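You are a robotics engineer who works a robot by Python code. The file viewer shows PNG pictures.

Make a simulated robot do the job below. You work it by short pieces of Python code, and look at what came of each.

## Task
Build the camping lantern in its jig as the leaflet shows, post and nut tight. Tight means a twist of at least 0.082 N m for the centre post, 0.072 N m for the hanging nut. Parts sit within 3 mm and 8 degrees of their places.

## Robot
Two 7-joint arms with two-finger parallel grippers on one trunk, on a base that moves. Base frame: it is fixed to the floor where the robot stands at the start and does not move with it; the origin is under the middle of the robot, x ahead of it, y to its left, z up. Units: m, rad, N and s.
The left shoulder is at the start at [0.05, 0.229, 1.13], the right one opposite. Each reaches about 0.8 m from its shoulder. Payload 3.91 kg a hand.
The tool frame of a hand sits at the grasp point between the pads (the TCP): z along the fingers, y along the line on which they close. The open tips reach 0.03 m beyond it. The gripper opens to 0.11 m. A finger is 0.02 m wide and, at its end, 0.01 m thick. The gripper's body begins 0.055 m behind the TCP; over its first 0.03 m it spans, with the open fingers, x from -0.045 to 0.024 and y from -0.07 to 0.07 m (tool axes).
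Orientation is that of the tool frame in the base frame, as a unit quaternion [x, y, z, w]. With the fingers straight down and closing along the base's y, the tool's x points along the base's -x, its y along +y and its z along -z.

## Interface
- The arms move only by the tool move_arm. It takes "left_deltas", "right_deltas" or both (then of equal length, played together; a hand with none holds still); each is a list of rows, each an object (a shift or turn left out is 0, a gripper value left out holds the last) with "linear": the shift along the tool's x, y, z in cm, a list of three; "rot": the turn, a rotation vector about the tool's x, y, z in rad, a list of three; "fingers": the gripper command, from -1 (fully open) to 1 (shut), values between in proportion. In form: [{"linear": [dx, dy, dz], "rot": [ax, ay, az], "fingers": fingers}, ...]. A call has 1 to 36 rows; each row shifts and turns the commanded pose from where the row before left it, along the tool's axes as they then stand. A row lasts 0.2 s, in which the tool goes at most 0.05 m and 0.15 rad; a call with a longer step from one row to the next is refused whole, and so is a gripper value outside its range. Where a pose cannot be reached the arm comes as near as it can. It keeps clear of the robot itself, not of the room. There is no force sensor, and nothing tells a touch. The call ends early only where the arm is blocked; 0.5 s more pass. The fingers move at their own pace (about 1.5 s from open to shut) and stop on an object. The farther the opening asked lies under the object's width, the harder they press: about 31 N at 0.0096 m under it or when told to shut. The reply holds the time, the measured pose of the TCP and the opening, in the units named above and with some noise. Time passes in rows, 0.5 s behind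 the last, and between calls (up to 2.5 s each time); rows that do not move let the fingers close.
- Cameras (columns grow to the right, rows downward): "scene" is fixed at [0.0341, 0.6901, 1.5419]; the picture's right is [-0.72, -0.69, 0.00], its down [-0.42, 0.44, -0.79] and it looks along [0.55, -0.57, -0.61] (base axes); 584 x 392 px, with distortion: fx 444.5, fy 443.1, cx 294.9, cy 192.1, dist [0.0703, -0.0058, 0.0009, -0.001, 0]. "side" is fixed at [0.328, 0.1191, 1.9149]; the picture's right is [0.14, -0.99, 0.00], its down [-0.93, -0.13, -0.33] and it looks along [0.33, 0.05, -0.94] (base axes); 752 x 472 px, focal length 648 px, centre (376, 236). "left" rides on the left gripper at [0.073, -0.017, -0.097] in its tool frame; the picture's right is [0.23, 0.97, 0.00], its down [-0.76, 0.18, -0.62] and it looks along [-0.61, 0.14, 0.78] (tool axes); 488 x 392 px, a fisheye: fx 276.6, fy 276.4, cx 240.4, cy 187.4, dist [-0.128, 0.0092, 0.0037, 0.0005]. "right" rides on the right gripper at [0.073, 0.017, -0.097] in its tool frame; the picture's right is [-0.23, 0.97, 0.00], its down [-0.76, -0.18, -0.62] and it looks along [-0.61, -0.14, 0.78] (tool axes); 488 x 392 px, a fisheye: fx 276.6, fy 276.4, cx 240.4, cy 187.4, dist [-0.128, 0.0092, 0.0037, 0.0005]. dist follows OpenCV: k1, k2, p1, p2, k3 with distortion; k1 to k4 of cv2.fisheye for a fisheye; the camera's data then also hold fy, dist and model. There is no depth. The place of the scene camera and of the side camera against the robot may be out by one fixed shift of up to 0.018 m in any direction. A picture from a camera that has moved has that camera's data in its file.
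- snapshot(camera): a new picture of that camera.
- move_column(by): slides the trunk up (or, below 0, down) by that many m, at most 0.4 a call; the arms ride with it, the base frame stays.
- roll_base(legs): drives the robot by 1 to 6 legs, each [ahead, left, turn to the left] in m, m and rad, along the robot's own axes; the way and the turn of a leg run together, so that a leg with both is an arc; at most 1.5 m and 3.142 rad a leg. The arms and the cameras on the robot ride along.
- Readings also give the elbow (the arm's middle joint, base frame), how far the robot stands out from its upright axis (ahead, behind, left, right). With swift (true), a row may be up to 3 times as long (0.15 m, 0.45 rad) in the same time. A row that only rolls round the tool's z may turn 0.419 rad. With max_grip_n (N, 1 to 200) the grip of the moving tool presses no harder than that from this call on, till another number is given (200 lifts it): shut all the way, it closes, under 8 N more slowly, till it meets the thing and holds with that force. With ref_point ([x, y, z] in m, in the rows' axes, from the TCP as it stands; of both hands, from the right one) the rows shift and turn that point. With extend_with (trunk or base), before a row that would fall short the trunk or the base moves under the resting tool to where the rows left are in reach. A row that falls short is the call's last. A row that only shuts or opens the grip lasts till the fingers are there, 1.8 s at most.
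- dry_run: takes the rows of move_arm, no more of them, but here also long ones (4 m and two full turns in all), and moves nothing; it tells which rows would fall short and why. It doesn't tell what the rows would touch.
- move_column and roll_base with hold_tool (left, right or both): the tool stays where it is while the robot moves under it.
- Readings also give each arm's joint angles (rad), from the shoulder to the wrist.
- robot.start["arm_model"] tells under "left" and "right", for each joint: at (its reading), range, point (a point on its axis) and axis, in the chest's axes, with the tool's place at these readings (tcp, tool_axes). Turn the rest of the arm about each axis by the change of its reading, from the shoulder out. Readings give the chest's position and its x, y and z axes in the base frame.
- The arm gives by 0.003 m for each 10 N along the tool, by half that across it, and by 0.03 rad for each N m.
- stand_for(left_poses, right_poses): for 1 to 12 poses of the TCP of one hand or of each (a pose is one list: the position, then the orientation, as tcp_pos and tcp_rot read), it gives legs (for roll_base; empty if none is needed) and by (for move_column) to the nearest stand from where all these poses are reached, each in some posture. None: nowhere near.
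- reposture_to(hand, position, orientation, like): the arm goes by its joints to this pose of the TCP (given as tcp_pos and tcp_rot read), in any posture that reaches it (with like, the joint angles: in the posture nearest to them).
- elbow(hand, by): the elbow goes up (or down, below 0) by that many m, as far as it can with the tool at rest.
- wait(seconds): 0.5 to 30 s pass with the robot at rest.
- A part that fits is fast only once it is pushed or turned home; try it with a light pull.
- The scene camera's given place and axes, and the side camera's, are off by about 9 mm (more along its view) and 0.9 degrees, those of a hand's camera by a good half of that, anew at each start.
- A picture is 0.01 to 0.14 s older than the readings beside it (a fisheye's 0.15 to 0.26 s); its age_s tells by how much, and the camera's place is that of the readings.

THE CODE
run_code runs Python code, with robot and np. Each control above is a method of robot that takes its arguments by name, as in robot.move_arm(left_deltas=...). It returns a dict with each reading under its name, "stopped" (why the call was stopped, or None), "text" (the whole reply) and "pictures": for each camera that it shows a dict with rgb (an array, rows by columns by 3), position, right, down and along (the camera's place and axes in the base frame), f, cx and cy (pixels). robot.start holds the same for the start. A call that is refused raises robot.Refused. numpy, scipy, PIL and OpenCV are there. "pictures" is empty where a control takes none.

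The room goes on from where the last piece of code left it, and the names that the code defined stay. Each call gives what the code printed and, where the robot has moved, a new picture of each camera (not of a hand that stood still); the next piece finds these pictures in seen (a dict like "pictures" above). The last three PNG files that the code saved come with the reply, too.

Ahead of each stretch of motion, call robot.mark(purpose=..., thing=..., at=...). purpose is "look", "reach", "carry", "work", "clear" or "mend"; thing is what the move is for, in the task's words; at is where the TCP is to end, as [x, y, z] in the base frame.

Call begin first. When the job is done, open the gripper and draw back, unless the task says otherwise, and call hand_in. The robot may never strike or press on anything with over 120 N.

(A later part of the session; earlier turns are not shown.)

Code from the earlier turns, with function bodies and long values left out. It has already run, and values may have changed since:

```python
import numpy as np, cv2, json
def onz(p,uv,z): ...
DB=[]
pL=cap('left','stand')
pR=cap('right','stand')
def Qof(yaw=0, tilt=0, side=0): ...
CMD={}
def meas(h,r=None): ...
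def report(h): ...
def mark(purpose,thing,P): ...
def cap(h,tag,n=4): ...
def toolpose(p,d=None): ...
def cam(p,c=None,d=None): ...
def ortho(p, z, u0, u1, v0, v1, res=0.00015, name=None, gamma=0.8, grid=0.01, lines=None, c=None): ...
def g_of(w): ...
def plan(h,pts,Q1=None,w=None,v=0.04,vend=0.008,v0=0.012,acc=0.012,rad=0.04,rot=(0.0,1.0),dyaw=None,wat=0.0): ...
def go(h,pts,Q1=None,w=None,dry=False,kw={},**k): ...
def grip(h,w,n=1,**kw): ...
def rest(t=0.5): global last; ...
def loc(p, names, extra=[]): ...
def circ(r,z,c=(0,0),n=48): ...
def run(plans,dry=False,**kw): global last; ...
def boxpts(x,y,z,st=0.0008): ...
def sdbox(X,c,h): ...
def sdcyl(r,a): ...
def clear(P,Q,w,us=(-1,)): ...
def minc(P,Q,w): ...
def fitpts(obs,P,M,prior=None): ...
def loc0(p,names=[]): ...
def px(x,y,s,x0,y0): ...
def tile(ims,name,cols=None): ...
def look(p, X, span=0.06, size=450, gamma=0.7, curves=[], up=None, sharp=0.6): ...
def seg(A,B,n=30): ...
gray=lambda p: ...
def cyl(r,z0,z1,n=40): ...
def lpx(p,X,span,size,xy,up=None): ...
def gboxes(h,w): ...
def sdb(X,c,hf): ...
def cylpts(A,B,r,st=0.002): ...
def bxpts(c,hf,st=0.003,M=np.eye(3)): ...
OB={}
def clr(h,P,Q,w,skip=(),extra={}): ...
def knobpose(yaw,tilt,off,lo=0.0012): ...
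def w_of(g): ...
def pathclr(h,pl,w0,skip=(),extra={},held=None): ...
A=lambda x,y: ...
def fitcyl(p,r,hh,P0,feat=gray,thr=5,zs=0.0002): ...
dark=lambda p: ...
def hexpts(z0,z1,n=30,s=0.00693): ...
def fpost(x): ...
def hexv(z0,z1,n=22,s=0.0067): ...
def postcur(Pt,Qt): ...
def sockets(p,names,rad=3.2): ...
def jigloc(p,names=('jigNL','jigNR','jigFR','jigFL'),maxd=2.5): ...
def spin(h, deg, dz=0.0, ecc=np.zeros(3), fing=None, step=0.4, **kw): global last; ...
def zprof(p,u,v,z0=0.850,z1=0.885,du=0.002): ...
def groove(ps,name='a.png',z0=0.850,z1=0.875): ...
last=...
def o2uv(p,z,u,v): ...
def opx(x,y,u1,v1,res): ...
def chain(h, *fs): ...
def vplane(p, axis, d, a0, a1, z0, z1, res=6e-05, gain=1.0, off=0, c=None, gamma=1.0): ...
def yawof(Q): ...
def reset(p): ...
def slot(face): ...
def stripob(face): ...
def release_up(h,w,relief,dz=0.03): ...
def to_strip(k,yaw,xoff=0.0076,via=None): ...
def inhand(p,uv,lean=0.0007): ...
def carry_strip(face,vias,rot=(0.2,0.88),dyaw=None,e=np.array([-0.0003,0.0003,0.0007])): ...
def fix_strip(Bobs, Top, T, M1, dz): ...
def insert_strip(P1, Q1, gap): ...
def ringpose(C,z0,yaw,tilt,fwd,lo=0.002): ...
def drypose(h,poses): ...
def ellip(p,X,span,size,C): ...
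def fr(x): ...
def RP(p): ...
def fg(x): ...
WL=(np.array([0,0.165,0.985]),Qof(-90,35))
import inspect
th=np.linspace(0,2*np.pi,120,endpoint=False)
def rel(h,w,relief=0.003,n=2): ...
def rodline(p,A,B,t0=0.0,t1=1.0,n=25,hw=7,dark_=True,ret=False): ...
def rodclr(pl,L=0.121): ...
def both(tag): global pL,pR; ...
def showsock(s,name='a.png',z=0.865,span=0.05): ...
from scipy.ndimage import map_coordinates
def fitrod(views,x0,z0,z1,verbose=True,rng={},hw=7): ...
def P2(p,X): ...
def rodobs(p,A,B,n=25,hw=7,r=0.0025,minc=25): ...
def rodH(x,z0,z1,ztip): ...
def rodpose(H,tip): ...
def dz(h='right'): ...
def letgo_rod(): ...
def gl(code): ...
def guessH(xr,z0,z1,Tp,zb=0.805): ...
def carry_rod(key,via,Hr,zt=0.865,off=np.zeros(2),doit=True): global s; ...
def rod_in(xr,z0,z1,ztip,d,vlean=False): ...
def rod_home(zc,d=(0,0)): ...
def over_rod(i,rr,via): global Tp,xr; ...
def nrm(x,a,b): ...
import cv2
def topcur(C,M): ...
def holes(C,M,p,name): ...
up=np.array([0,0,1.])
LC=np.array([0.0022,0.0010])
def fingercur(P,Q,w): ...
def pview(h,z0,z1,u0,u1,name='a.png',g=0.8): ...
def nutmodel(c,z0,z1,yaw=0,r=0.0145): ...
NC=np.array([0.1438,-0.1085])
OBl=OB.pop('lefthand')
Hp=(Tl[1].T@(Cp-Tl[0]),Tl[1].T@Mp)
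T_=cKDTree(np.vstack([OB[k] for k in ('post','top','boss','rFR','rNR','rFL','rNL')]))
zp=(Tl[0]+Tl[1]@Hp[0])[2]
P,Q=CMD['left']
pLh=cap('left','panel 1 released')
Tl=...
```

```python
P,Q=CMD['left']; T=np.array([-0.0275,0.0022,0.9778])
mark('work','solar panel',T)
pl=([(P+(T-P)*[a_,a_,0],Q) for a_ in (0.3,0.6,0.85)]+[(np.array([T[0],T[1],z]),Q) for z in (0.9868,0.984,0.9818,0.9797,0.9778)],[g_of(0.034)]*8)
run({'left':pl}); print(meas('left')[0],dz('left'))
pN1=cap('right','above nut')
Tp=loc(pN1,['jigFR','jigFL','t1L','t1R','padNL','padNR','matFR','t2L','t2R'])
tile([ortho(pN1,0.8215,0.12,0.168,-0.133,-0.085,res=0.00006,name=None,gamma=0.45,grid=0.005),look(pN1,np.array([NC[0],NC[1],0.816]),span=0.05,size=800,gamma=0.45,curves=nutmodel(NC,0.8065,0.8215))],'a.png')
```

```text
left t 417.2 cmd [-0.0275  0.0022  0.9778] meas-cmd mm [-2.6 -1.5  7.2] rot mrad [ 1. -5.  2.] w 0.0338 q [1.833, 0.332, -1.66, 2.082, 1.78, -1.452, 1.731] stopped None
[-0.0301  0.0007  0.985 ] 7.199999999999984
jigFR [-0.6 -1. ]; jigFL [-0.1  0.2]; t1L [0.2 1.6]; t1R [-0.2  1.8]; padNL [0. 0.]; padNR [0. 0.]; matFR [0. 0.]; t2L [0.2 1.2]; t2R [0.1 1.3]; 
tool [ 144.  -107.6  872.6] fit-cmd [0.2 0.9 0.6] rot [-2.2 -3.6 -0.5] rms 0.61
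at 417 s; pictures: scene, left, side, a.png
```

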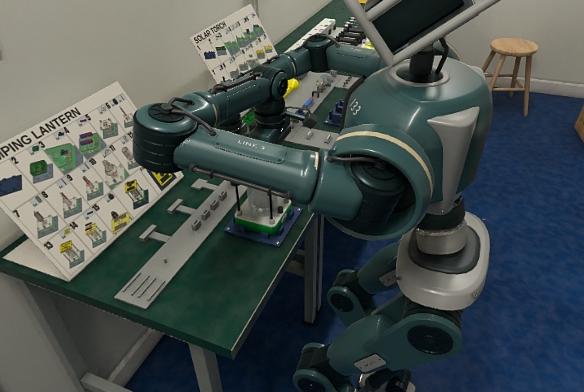

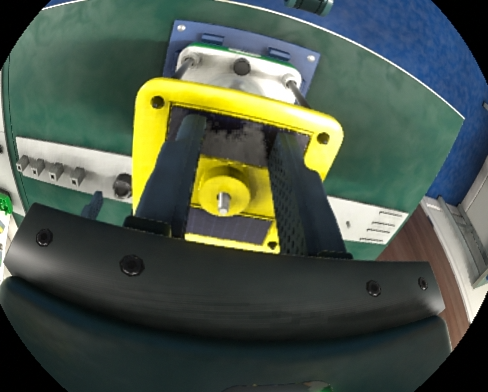

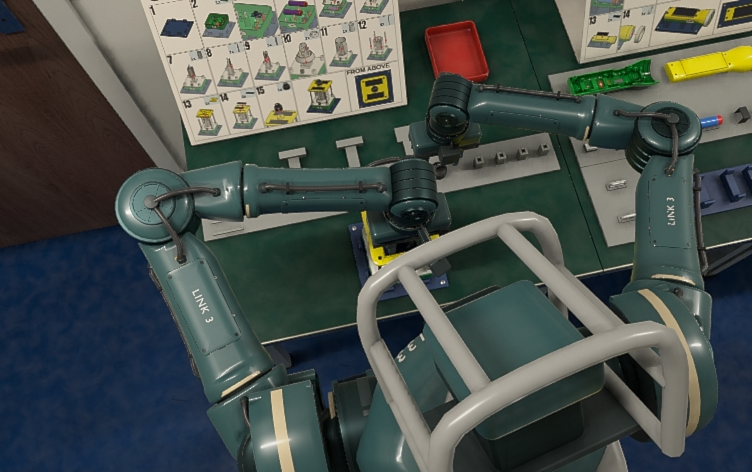

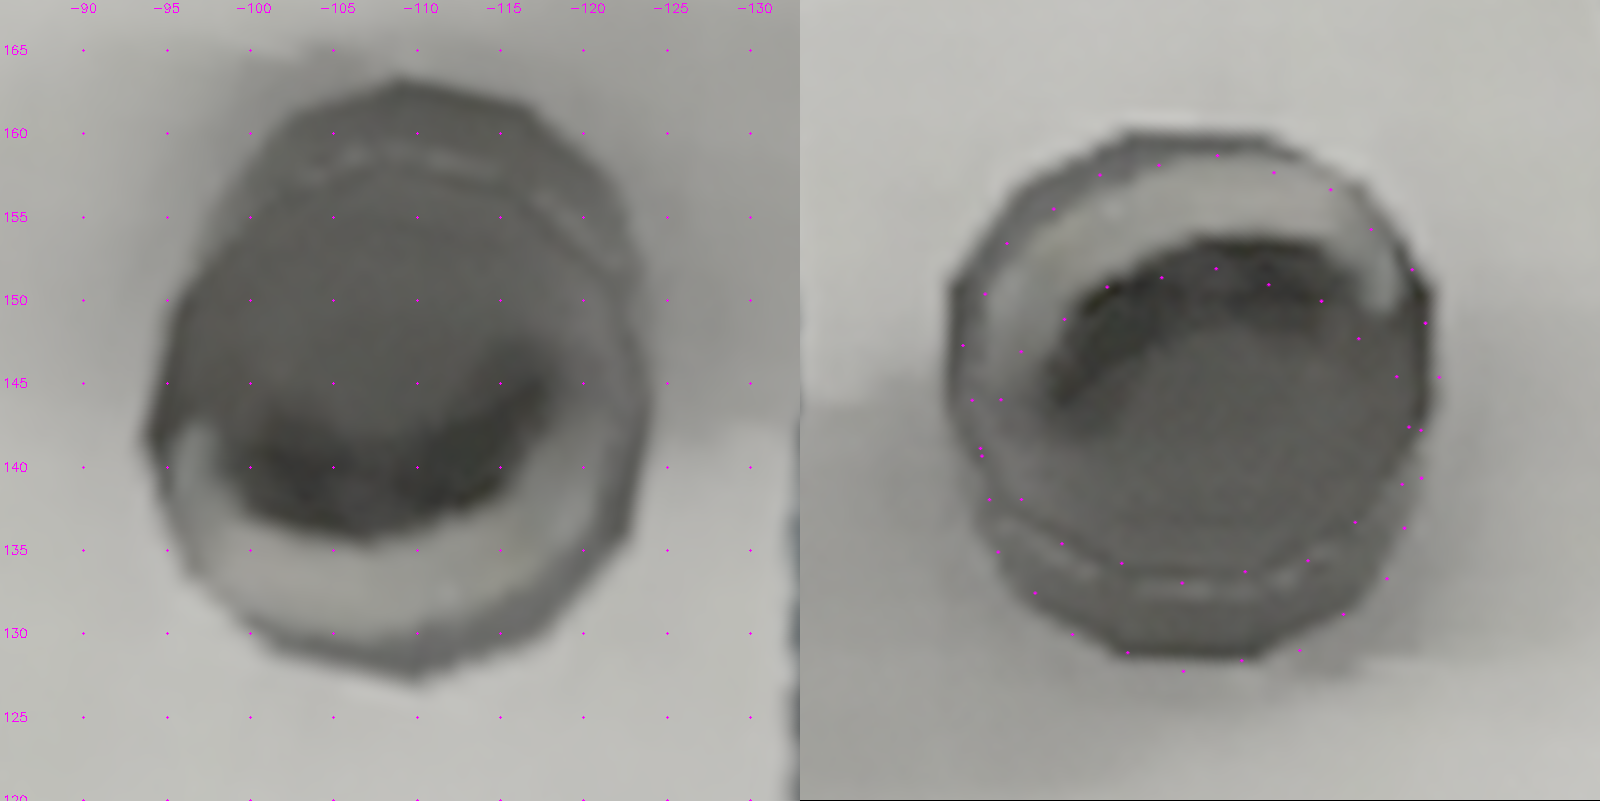

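```python
pLh=cap('left','panel 1 pressed')
def blob(p,X,rad=0.005):
    c=cam(p); uv=P2(c,X)[0]; g=p['rgb'][...,1].astype(float)
    r=np.linalg.norm(P2(c,X+[0,rad,0])[0]-uv)
    for it in range(4):
        yy,xx=np.mgrid[:g.shape[0],:g.shape[1]]; m=(xx-uv[0])**2+(yy-uv[1])**2<r*r
        hi=np.percentile(g[m],85); lo=np.percentile(g[m],25); w=np.clip((hi-g)/(hi-lo)*1.6-0.3,0,1)*m
        uv=np.array([(w*xx).sum(),(w*yy).sum()])/w.sum()
    return uv
def tipheight(p):
    A=onz(cam(p),blob(p,np.array([-0.0412,0.0435,0.9525])),0.9525) ; B=onz(cam(p),blob(p,np.array([-0.0408,-0.0425,0.9525])),0.9525)
    sp=np.linalg.norm(np.ravel(A)-np.ravel(B)); zc=cam(p)['position'][2]; zpl=zc-(zc-0.9525)*0.0862/sp
    return round(sp*1000,2), round((toolpose(p)[0][2]-0.03-zpl)*1000,2)
for p in DB[-22:]:
    if p.get('tag') in ('panel down','panel pressed','panel down near','panel 1 pressed','panel at far pocket','panel at near pocket'):
        try: print(p['tag'],tipheight(p))
        except Exception as e: print(p['tag'],e)
```

```text
panel at far pocket (np.float64(86.12), np.float64(2.74))
panel down (np.float64(85.59), np.float64(2.89))
panel pressed (np.float64(84.7), np.float64(2.53))
panel at near pocket (np.float64(84.49), np.float64(5.64))
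panel down near (np.float64(85.31), np.float64(3.51))
panel 1 pressed (np.float64(85.29), np.float64(2.68))
at 417 s; pictures: none, as the robot has not moved
```

```python
Pl,Ql=CMD['left']
pll=plan('left',[[Pl[0],Pl[1],1.015],[-0.022,0.06,1.025],[-0.005,0.14,1.005],WL[0]],WL[1],w=0.11,wat=0.3,v=0.035,v0=0.008,rot=(0.2,1.0))
plr=plan('right',[[0.1428,-0.1097,0.86],[0.1428,-0.1097,0.840]],Qof(168.6,0),v=0.008,vend=0.004,rot=(0,0.5))
print(len(pll[0]),len(plr[0]))
print([ (round(c_[0],1),)+tuple(c_[1:]) for c_ in pathclr('left',([*pll[0]],[g_ if g_ is not None else g_of(0.034) for g_ in pll[1]]),0.034)])
print(pathclr('right',plr,0.046))
for P_,Q_ in pll[0]: print(np.round(P_,3),round(yawof(Q_)))
print(run({'right':plr,'left':pll},dry=True))
```

```text
15 5
[(8.1, 'top', 'tip', [-0.027, 0.003, 0.99]), (10.5, 'boss', 'tip', [-0.027, 0.003, 0.99]), (13.1, 'globe', 'tip', [-0.027, 0.003, 0.99]), (14.1, 'rNL', 'tip', [-0.027, 0.003, 0.99])]
[(4.1, 'nut', 'tip', [0.143, -0.11, 0.846]), (40.3, 'top', 'upper', [0.143, -0.109, 0.865]), (53.4, 'rFR', 'upper', [0.143, -0.109, 0.865]), (68.5, 'globe', 'upper', [0.143, -0.109, 0.865])]
[-0.027  0.003  0.99 ] 1
[-0.027  0.012  1.011] 1
[-0.025  0.025  1.019] -5
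[-0.024  0.038  1.021] -12
[-0.022  0.05   1.022] -19
[-0.021  0.063  1.021] -25
[-0.018  0.075  1.02 ] -32
[-0.016  0.087  1.018] -39
[-0.014  0.099  1.015] -46
[-0.011  0.111  1.012] -53
[-0.009  0.123  1.008] -60
[-0.006  0.134  1.004] -67
[-0.004  0.145  0.998] -75
[-0.002  0.156  0.992] -83
[0.    0.165 0.985] -90
15 rows every row is in reach
None
at 417 s; pictures: scene, side
```

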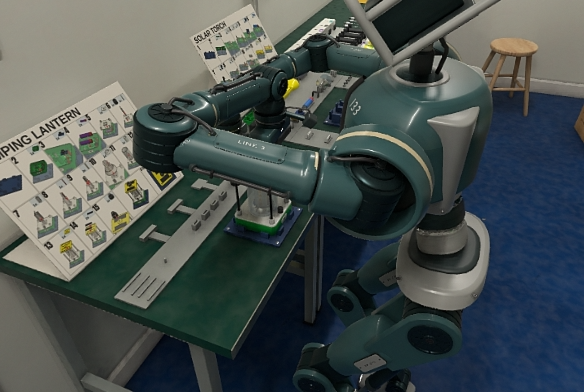

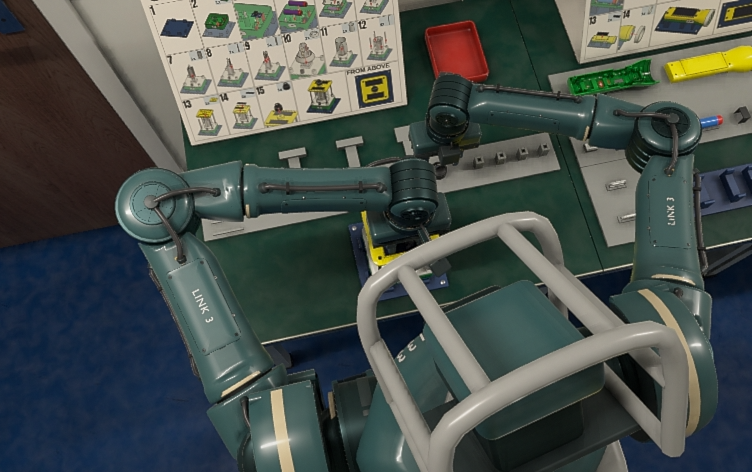

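```python
mark('reach','hanging nut',[0.143,-0.109,0.8405])
run({'right':plr,'left':pll})
grip('right',0,max_grip_n=12); rest(0.5)
pN2=cap('right','nut gripped'); Tp=loc(pN2,['jigFR','jigFL','t1L','t1R','t2L','t2R'])
pw1=cap('left','watch 2'); jigloc(pw1)
tile([ortho(pN2,0.822,0.115,0.175,-0.139,-0.079,res=0.000075,name=None,gamma=0.45,grid=0.005),look(pw1,np.array([0.002,0.0,0.94]),span=0.16,size=800,gamma=1.2,up=up,curves=[circ(0.0026,0.9748,c=LC,n=12),circ(0.014,0.9627,c=LC,n=24)])],'a.png')
```

```text
right t 420.7 cmd [ 0.1428 -0.1097  0.84  ] meas-cmd mm [0.5 0.5 0.1] rot mrad [-3. -3.  6.] w 0.0459 q [1.428, 0.463, -1.688, 1.539, 1.442, -1.388, -1.841] stopped None
left t 420.7 cmd [0.    0.165 0.985] meas-cmd mm [-1.  -0.5  3.1] rot mrad [-1. -2. -2.] w 0.1099 q [1.464, 1.283, -1.405, 2.246, 1.96, -1.147, -0.691] stopped None
right t 422.0 cmd [ 0.1428 -0.1097  0.84  ] meas-cmd mm [0.5 0.6 0.1] rot mrad [-3. -3.  6.] w 0.0296 q [1.428, 0.463, -1.688, 1.539, 1.442, -1.388, -1.841] stopped None
Traceback (most recent call last):
  File "code258", line 4, in <module>
    pN2=cap('right','nut gripped'); Tp=loc(pN2,['jigFR','jigFL','t1L','t1R','t2L','t2R'])
                                       ~~~^^^^^^^^^^^^^^^^^^^^^^^^^^^^^^^^^^^^^^^^^^^^^^^
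  File "code33", line 7, in loc
    autoob(p,names)
    ~~~~~~^^^^^^^^^
  File "code32", line 7, in autoob
    if n[:3]=='jig': q=blob(p,uv,max(2.6,sc*0.0055),1,0); s=0.45
                       ~~~~^^^^^^^^^^^^^^^^^^^^^^^^^^^^^
TypeError: blob() takes from 2 to 3 positional arguments but 5 were given
at 423 s; pictures: scene, right, left, side
```

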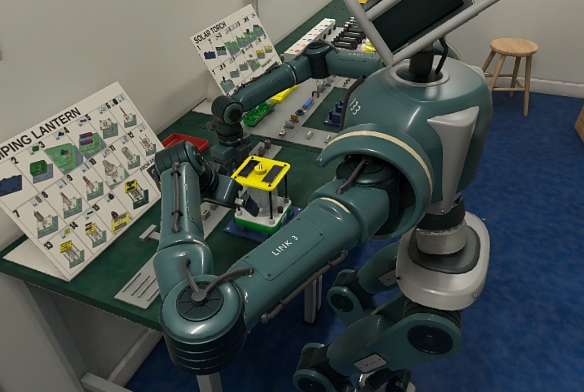

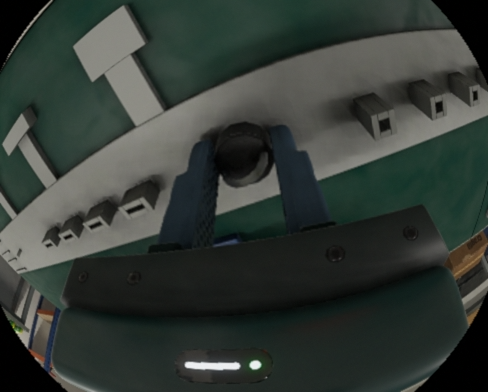

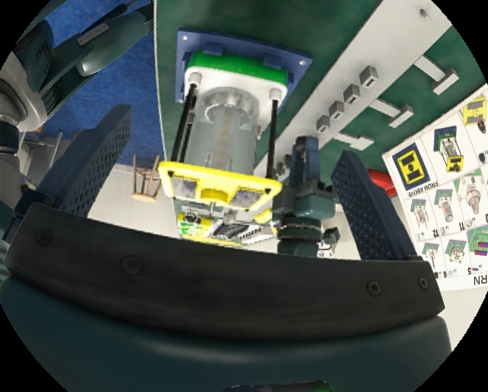

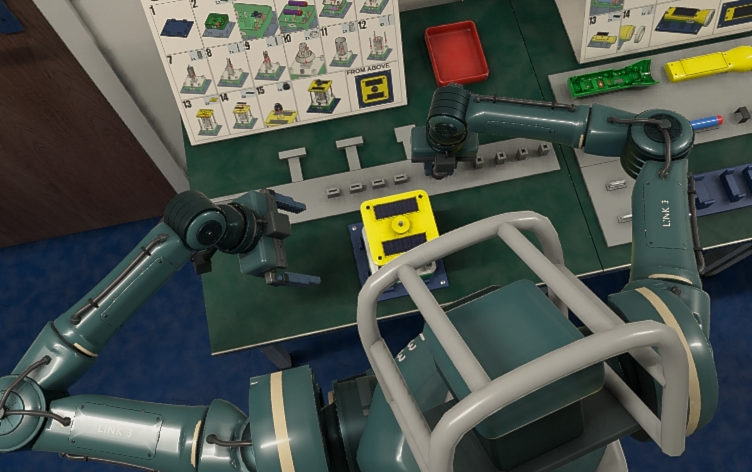

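```python
holeblob=blob
def blob(p,uv,r,sgn=1,ch=None):
    g=(p['rgb'][...,ch] if ch is not None else p['rgb'].mean(2)).astype(float)*sgn
    uv=np.array(uv,float).ravel(); yy,xx=np.mgrid[:g.shape[0],:g.shape[1]]
    for it in range(4):
        m=(xx-uv[0])**2+(yy-uv[1])**2<r*r
        if m.sum()<4: return uv
        lo=np.percentile(g[m],30); hi=g[m].max(); w=np.clip((g-lo)/max(hi-lo,1)*2.2-0.2,0,1)*m
        if w.sum()<=0: return uv
        uv=np.array([(w*xx).sum(),(w*yy).sum()])/w.sum()
    return uv
Tp=loc(pN2,['t1L','t1R','t2L','t2R'])
pw1=cap('left','watch 2'); jigloc(pw1)
tile([ortho(pN2,0.822,0.115,0.175,-0.139,-0.079,res=0.000075,name=None,gamma=0.45,grid=0.005),look(pw1,np.array([0.002,0.0,0.94]),span=0.16,size=800,gamma=1.2,up=up,curves=[circ(0.0026,0.9748,c=LC,n=12),circ(0.014,0.9627,c=LC,n=24)])],'a.png')
```

```text
t1L [0. 0.]; t1R [ 0. -0.]; t2L [0.3 1.9]; t2R [0. 0.]; 
tool [ 142.9 -109.3  840.6] fit-cmd [0.1 0.4 0.6] rot [-3.8 -2.3  4.7] rms 0.6
jigNL [0.6 0.5]; jigNR [0.  0.3]; jigFL [-1.4 -0.5]; 
tool [ -1.1 165.4 988.4] fit-cmd [-1.1  0.4  3.4] rot [ 1.6 -2.9 -1.1] rms 0.57
at 423 s; pictures: a.png
```

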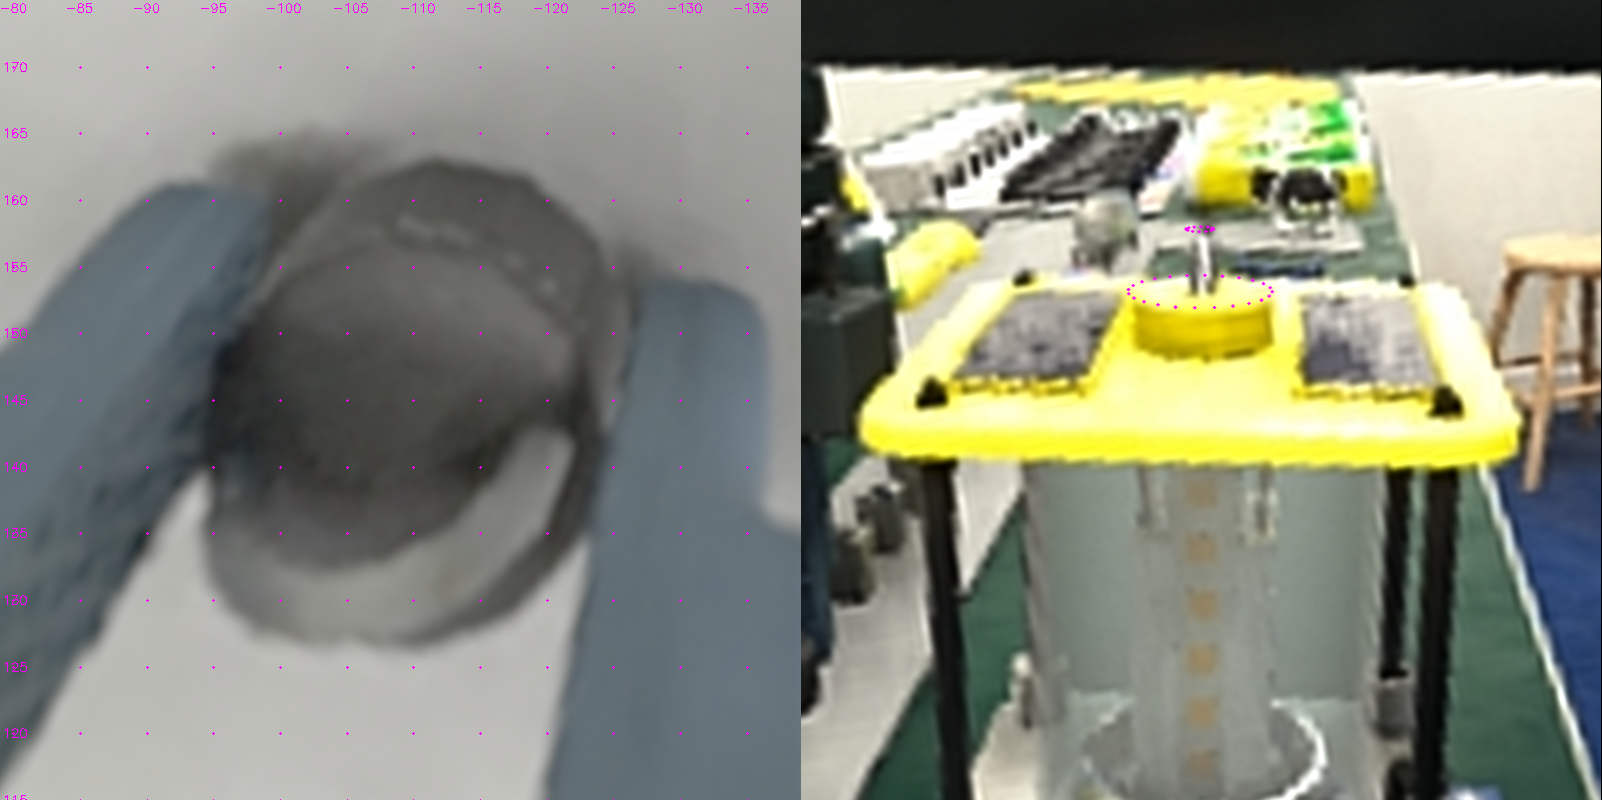

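```python
P,Q=CMD['right']; OB.pop('nut',None)
Pl,Ql=CMD['left']; OB['lefthand']=OBl
pl=plan('right',[P+[0,0,0.05],[0.135,-0.10,1.0],[0.09,-0.06,1.035],[LC[0]+0.004,LC[1]-0.003,1.03],[LC[0],LC[1]-0.0005,1.0155]],Qof(180,0),v=0.035,v0=0.006,vend=0.005,rad=0.025,rot=(0.3,0.9))
for P_,Q_ in pl[0]: print(np.round(P_,4))
pc=pathclr('right',pl,0.03); print(pc)
NPc=np.array([[0.0155*np.cos(t),0.0155*np.sin(t),-0.036] for t in th[::5]]+[[0,0,-0.036]])
ps=[P_ for P_,Q_ in pl[0]]
print(min(T_.query(NPc+a+(b-a)*t)[0].min() for a,b in zip(ps[:-1],ps[1:]) for t in np.linspace(0,1,5)))
print(run({'right':pl},dry=True))
```

```text
[ 0.1428 -0.1097  0.8516]
[ 0.1427 -0.1096  0.8747]
[ 0.1415 -0.1081  0.9076]
[ 0.1391 -0.1051  0.9417]
[ 0.1367 -0.1021  0.9757]
[ 0.1258 -0.0919  1.0057]
[ 0.1042 -0.0727  1.0239]
[ 0.0787 -0.0524  1.0336]
[ 0.0507 -0.0328  1.0327]
[ 0.024  -0.0143  1.031 ]
[ 0.0069 -0.0026  1.0243]
[0.0022 0.0005 1.0155]
[(15.2, 'post', 'tip', [0.002, 0.0, 1.016]), (22.8, 'boss', 'tip', [0.002, 0.0, 1.016]), (33.2, 'top', 'tip', [0.002, 0.0, 1.016]), (39.1, 'globe', 'tip', [0.002, 0.0, 1.016])]
0.004809805852113289
12 rows every row is in reach
None
at 423 s; pictures: scene, side
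```

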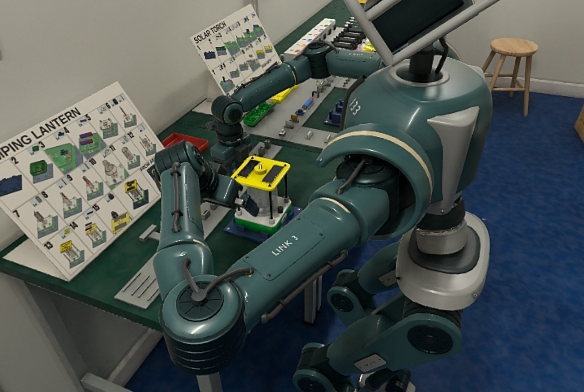

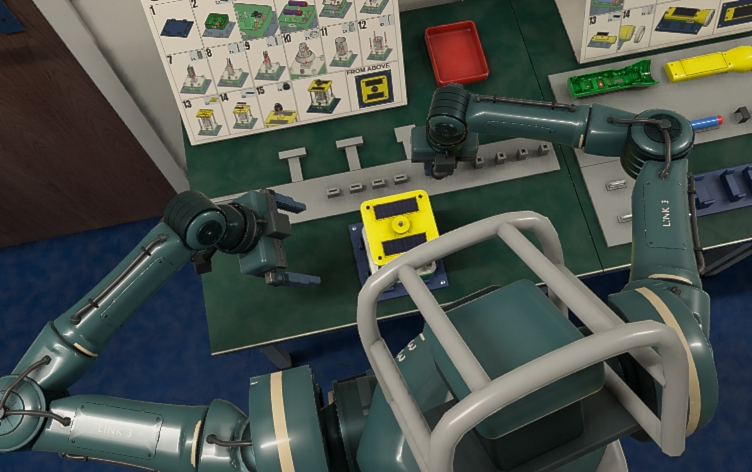

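```python
mark('carry','hanging nut',[LC[0],LC[1],1.002])
run({'right':pl}); rest(0.5)
pw0=pw1
both('nut over stud'); pN3=pR
try: Tp=jigloc(pR,('jigFL','jigFR'))
except Exception as e: print(e); Tp=toolpose(pR)
def side_view(name='b.png',z0=0.945,z1=1.005):
    im=vplane(pL,'v',0.001,0.03,-0.026,z0,z1,res=0.00007)
    return im
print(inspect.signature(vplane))
def vview(p,v0,u0,u1,z0,z1,res=0.00007,gamma=1.0):
    us=np.arange(u1,u0,-res); zs=np.arange(z1,z0,-res); UU,ZZ=np.meshgrid(us,zs)
    q=P2(cam(p),np.stack([UU,UU*0+v0,ZZ],-1).reshape(-1,3))
    im=np.stack([map_coordinates(p['rgb'][...,ch].astype(float),[q[:,1],q[:,0]],order=3,mode='nearest') for ch in range(3)],-1).reshape(len(zs),len(us),3)
    im=np.ascontiguousarray((255*(np.clip(im,0,255)/255)**gamma).astype(np.uint8))
    for u_ in np.arange(np.ceil(u0/0.005),np.floor(u1/0.005)+1)*0.005:
        x=int((u1-u_)/res); cv2.putText(im,'%d'%round(u_*1000),(x-10,12),cv2.FONT_HERSHEY_SIMPLEX,0.4,(255,0,255),1)
        for z_ in np.arange(np.ceil(z0/0.005),np.floor(z1/0.005)+1)*0.005:
            cv2.circle(im,(x,int((z1-z_)/res)),1,(255,0,255),-1)
    for z_ in np.arange(np.ceil(z0/0.005),np.floor(z1/0.005)+1)*0.005: cv2.putText(im,'%d'%round(z_*1000),(2,int((z1-z_)/res)+4),cv2.FONT_HERSHEY_SIMPLEX,0.4,(255,0,255),1)
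    return im
tile([vview(pL,0.001,-0.026,0.03,0.948,1.004,gamma=0.7),ortho(pR,0.9525,-0.06,0.065,-0.062,0.063,res=0.000156,name=None,gamma=0.8,grid=0.01)],'a.png')
```

```text
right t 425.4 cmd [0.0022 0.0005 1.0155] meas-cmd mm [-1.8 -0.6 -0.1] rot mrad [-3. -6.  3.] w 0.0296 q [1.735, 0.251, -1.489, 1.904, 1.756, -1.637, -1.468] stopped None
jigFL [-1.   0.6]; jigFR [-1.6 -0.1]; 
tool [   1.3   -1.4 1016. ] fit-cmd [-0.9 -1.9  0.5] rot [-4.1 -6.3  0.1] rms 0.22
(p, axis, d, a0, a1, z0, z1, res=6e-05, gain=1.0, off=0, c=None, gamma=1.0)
at 426 s; pictures: scene, right, side, a.png
```

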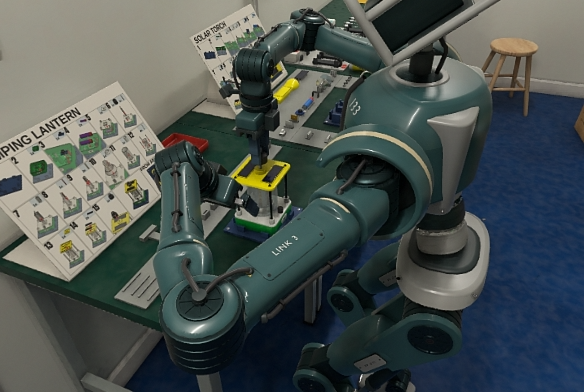

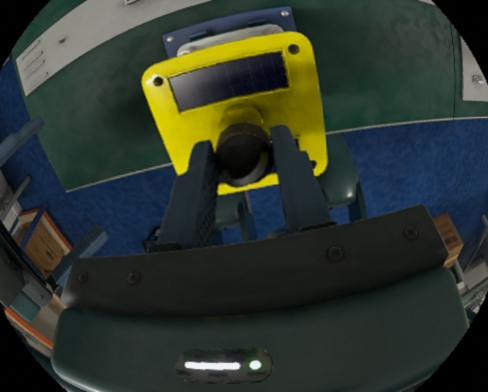

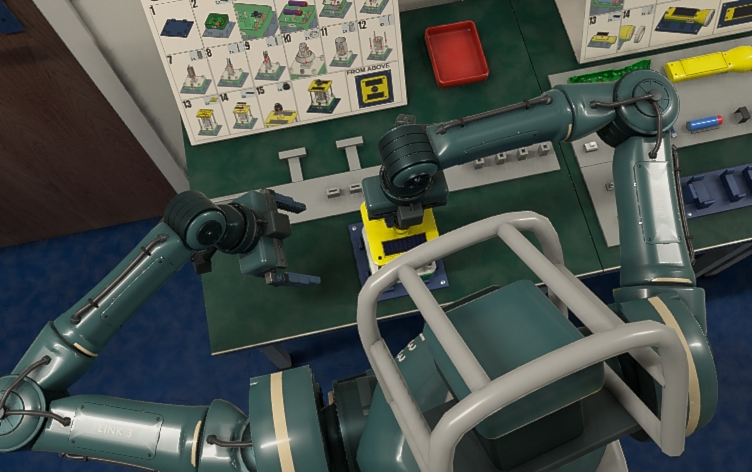

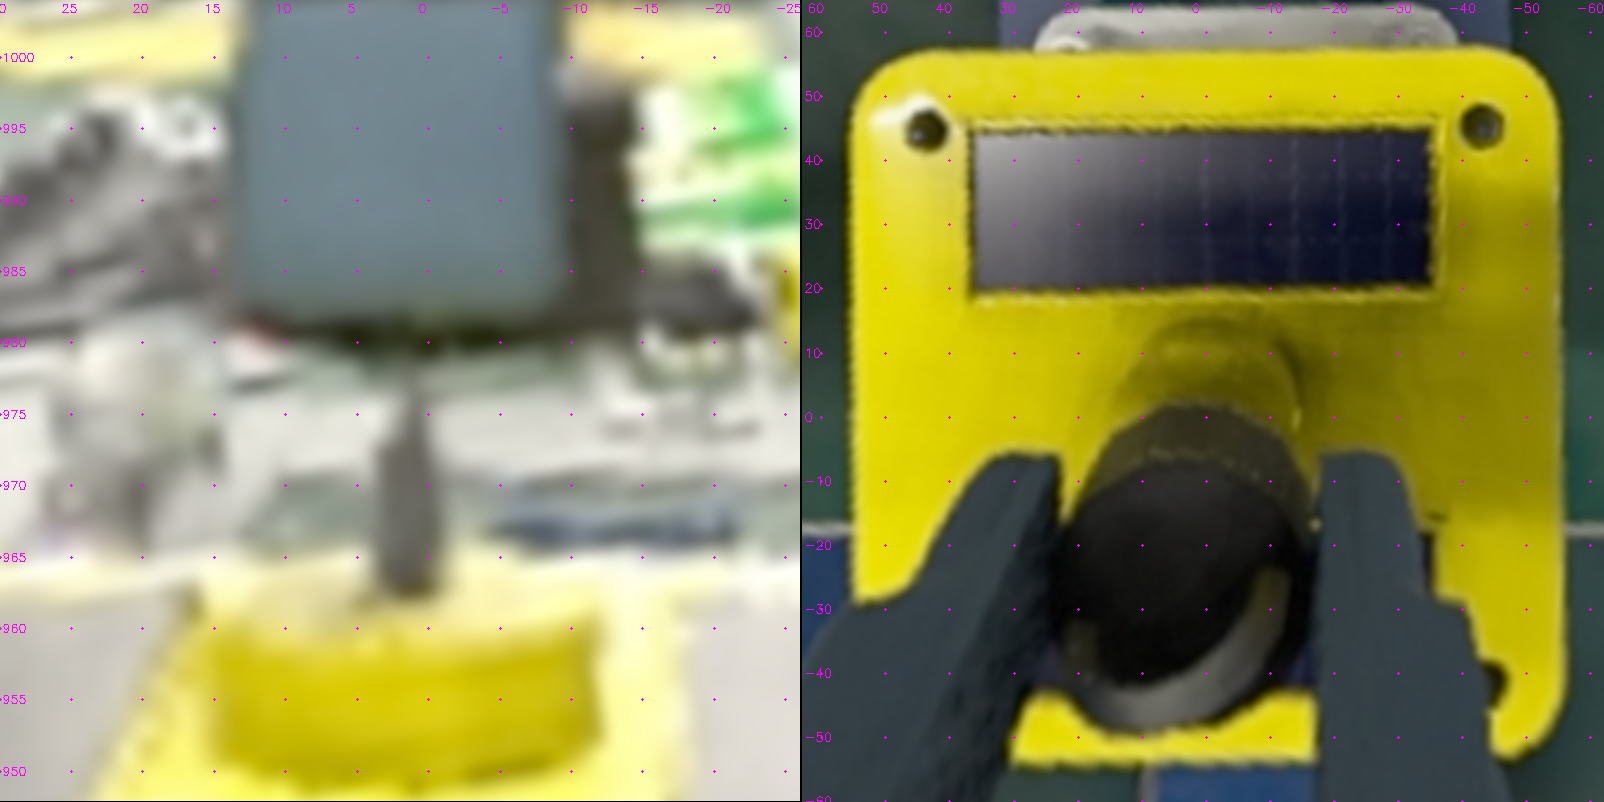

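```python
P,Q=CMD['right']; b0=dz(); P1=P+[0.0006,0.0019,0]
go('right',[P1-[0,0,0.003],P1-[0,0,0.0105]],None,v=0.003,v0=0.002,vend=0.002); print('give',dz())
both('nut on stud')
try: Tp=jigloc(pR,('jigFL','jigFR'))
except Exception as e: print(e); Tp=toolpose(pR)
tile([vview(pL,0.001,-0.026,0.03,0.948,1.004,gamma=0.7),ortho(pR,0.9525,-0.06,0.065,-0.062,0.063,res=0.000156,name=None,gamma=0.8,grid=0.01)],'a.png')
```

```text
right t 426.9 cmd [0.0028 0.0024 1.005 ] meas-cmd mm [-2.1  1.3  1.3] rot mrad [-3. -8.  3.] w 0.0296 q [1.721, 0.244, -1.501, 1.901, 1.735, -1.627, -1.466] stopped None
give 1.2999999999998568
jigFL [-0.8  1.4]; jigFR [-0.3  0.8]; 
tool [   1.1    1.9 1006.6] fit-cmd [-1.7 -0.5  1.6] rot [-3.2 -9.3  1.1] rms 0.26
at 427 s; pictures: scene, right, side, a.png
```

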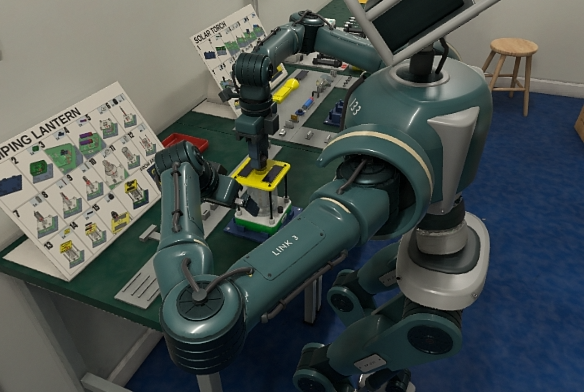

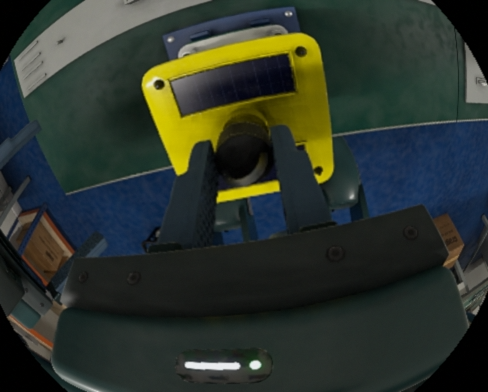

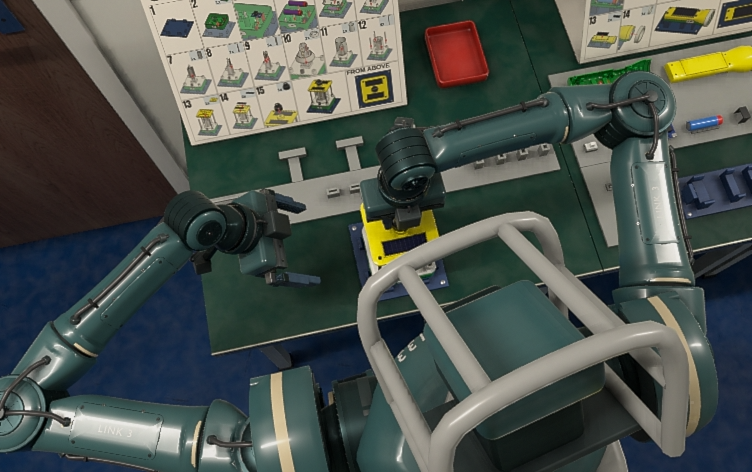

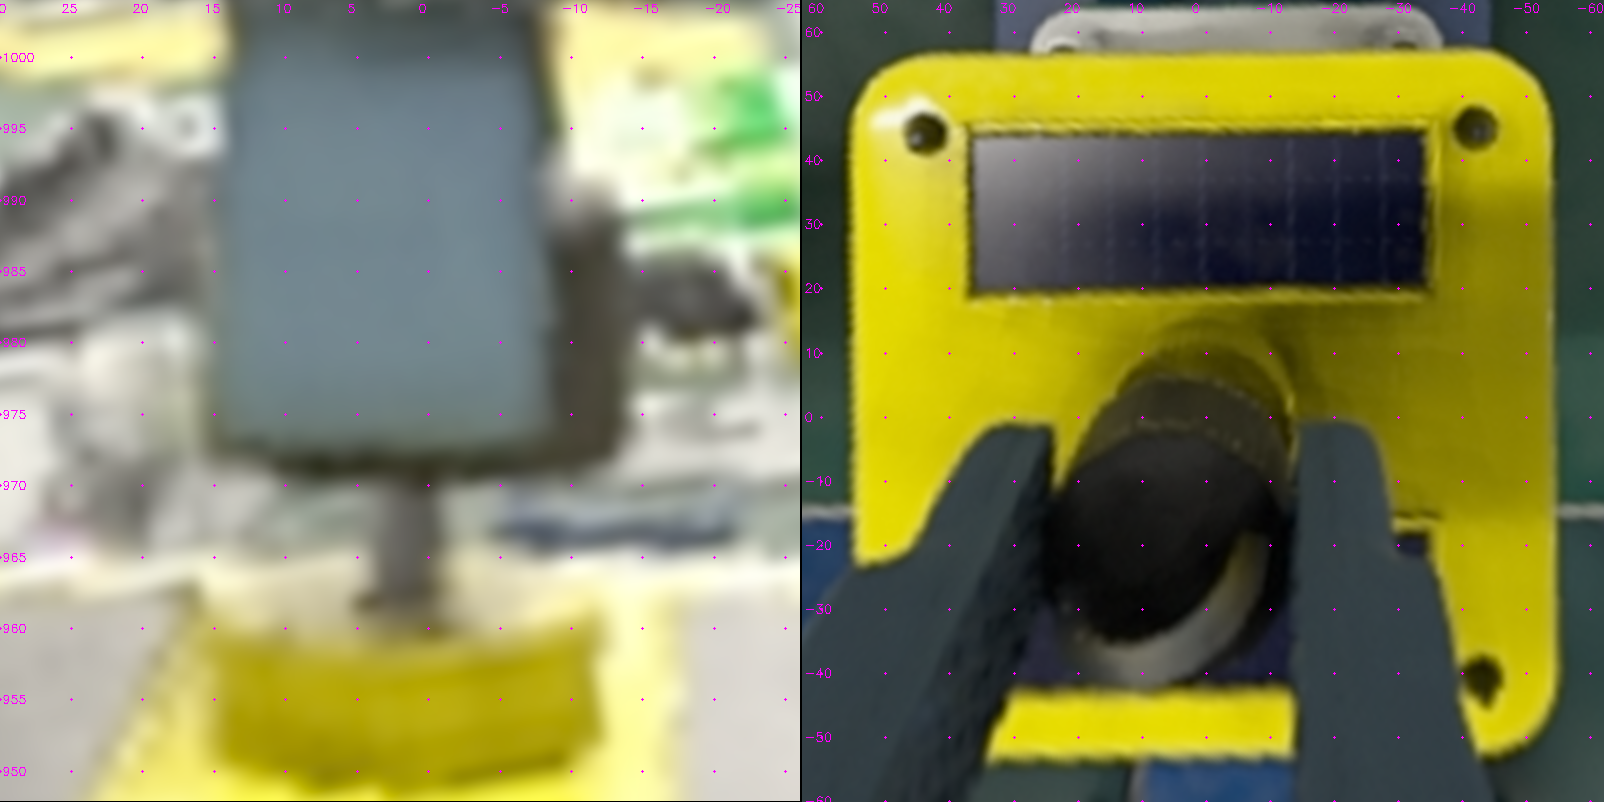

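```python
P,Q=CMD['right']
go('right',[P+[0,-0.0009,-0.004]],None,v=0.002,v0=0.0015,vend=0.0015); print('give',dz())
if dz()<2.0:
    go('right',[P+[0,-0.0009,-0.0075]],None,v=0.002,v0=0.0015,vend=0.0015); print('give',dz())
both('nut on stud 2')
try: Tp=jigloc(pR,('jigFL','jigFR'))
except Exception as e: print(e); Tp=toolpose(pR)
tile([vview(pL,0.001,-0.026,0.03,0.948,1.004,gamma=0.7),ortho(pR,0.9525,-0.06,0.065,-0.062,0.063,res=0.000156,name=None,gamma=0.8,grid=0.01)],'a.png')
print(last["right joints allow a turn about the tool's z of"])
```

```text
right t 427.8 cmd [0.0028 0.0015 1.001 ] meas-cmd mm [-0.8  0.7 -0.1] rot mrad [-3. -6.  3.] w 0.0296 q [1.71, 0.246, -1.51, 1.902, 1.723, -1.618, -1.468] stopped None
give -0.10000000000021103
right t 428.4 cmd [0.0028 0.0015 0.9975] meas-cmd mm [-0.3  0.1  2.5] rot mrad [-3. -6.  3.] w 0.0296 q [1.707, 0.246, -1.511, 1.904, 1.719, -1.616, -1.468] stopped None
give 2.4999999999998357
jigFL [-0.7  0.9]; jigFR [-0.   0.2]; 
tool [  2.4   1.3 998.9] fit-cmd [-0.4 -0.2  1.4] rot [-2.8 -7.1  0.2] rms 0.28
[5.061, -1.396]
at 428 s; pictures: scene, right, side, a.png
```

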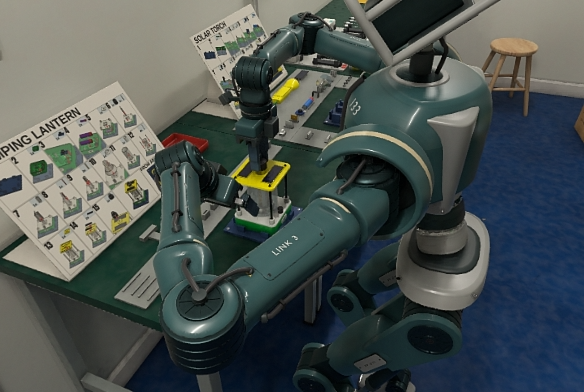

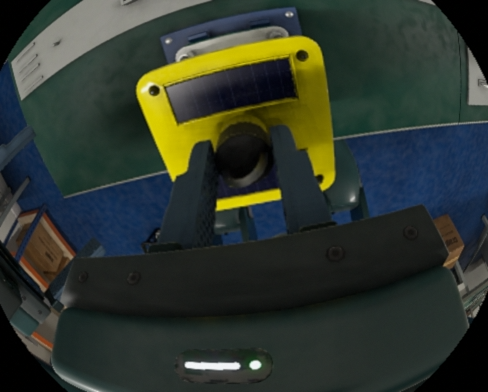

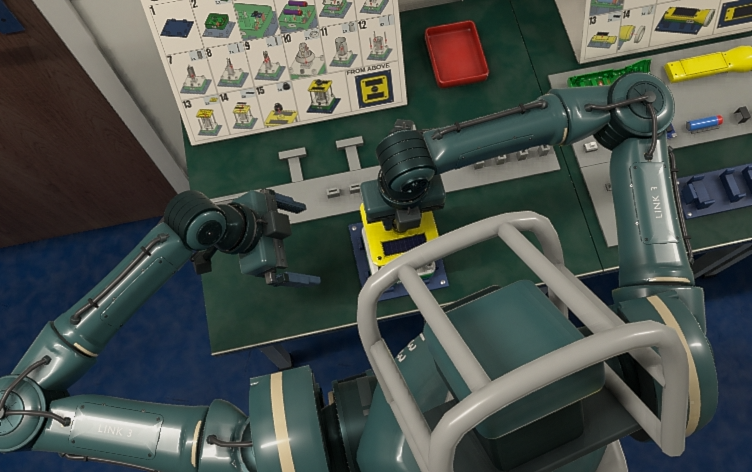

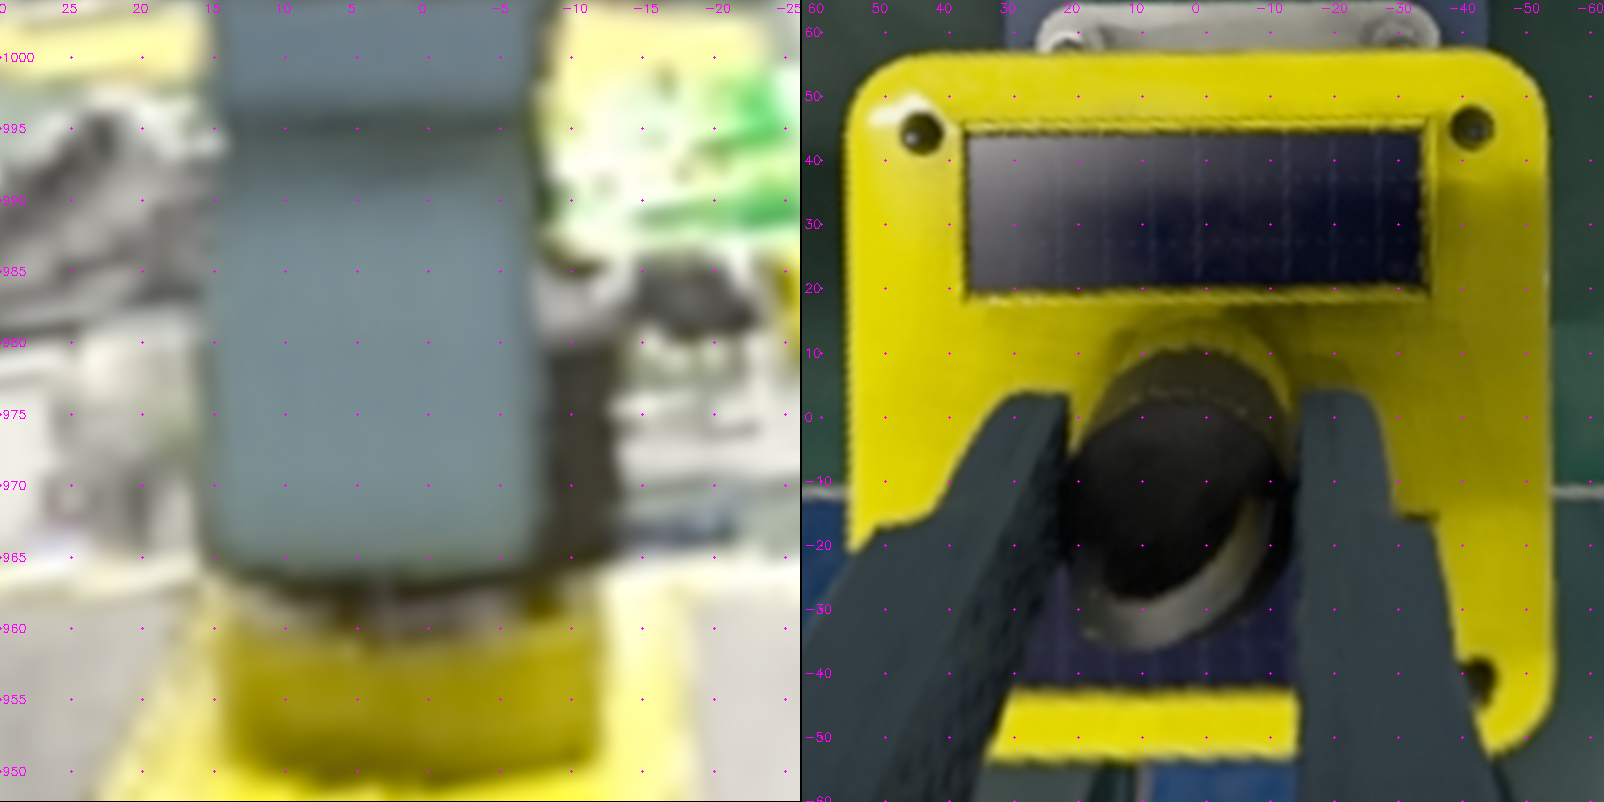

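```python
class Mock:
    def move_arm(self,**k): print({a:(b if not isinstance(b,list) else [ {kk:np.round(vv,3).tolist() for kk,vv in r.items()} for r in b]) for a,b in k.items()}); raise StopIteration
_r=robot; sv={h:(CMD[h][0].copy(),CMD[h][1].copy()) for h in ('left','right')}
robot=Mock()
try: spin('right',100,dz=-0.001,fing=1,max_grip_n=8)
except StopIteration: pass
except Exception as e: print('err',e)
finally:
    robot=_r
    for h in sv: CMD[h]=sv[h]
print(CMD['right'], robot)
```

```text
{'right_deltas': [{'rot': [0.0, 0.0, 0.14], 'linear': [0.0, 0.0, -0.05], 'fingers': 1.0}, {'rot': [0.0, 0.0, 0.366], 'fingers': 1.0}, {'rot': [0.0, 0.0, 0.366], 'fingers': 1.0}, {'rot': [0.0, 0.0, 0.366], 'fingers': 1.0}, {'rot': [0.0, 0.0, 0.366], 'fingers': 1.0}, {'rot': [0.0, 0.0, 0.14], 'linear': [0.0, 0.0, -0.05], 'fingers': 1.0}], 'max_grip_n': 8}
(array([0.0028, 0.0015, 0.9975]), array([[ 1., -0.,  0.],
       [-0., -1.,  0.],
       [ 0.,  0., -1.]])) <__main__.Robot object at 0x7f5cbbdb8980>
at 428 s; pictures: none, as the robot has not moved
```

```python
print(drypose('right',[(CMD['right'][0],Qof(y_,0)) for y_ in (90,0,-70)]))
mark('work','hanging nut',CMD['right'][0])
spin('right',250,dz=0.0003,fing=1,max_grip_n=8); rest(0.5)
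def nutlook(tag,name='a.png'):
    global Tp
    both(tag); report('right')
    try: Tp=jigloc(pR)
    except Exception as e: Tp=toolpose(pR)
    a=ortho(pR,0.980,-0.025,0.029,-0.026,0.028,res=0.0000675,name=None,gamma=0.45,grid=0.005)
    tile([vview(pL,0.001,-0.026,0.03,0.948,1.004,gamma=0.7),a],name)
    print('yaw',round(yawof(meas('right')[1]),1),'turn left',last["right joints allow a turn about the tool's z of"])
nutlook('nut turned 250')
```

```text
every row is in reach
right t 431.4 cmd [0.0028 0.0015 0.9972] meas-cmd mm [-2.5  0.6  1. ] rot mrad [-4.  1.  4.] w 0.0296 q [2.005, 0.215, -1.806, 1.897, 1.943, -1.321, 2.813] stopped None
right t 431.9 cmd [0.0028 0.0015 0.9972] meas-cmd mm [-2.5  0.6  1. ] rot mrad [-4.  1.  2.] w 0.0296 q [2.007, 0.215, -1.806, 1.897, 1.943, -1.321, 2.813] stopped None
jigNL [ 0.6 -0.3]; jigFL [-1.2 -0.6]; 
tool [  1.4   2.  998.8] fit-cmd [-1.4  0.5  1.6] rot [-3.7  0.7  0.4] rms 0.58
Traceback (most recent call last):
  File "code265", line 12, in <module>
    nutlook('nut turned 250')
    ~~~~~~~^^^^^^^^^^^^^^^^^^
  File "code265", line 11, in nutlook
    print('yaw',round(yawof(meas('right')[1]),1),'turn left',last["right joints allow a turn about the tool's z of"])
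                                                             ~~~~^^^^^^^^^^^^^^^^^^^^^^^^^^^^^^^^^^^^^^^^^^^^^^^^^^^
KeyError: "right joints allow a turn about the tool's z of"
at 432 s; pictures: scene, right, side, a.png
```

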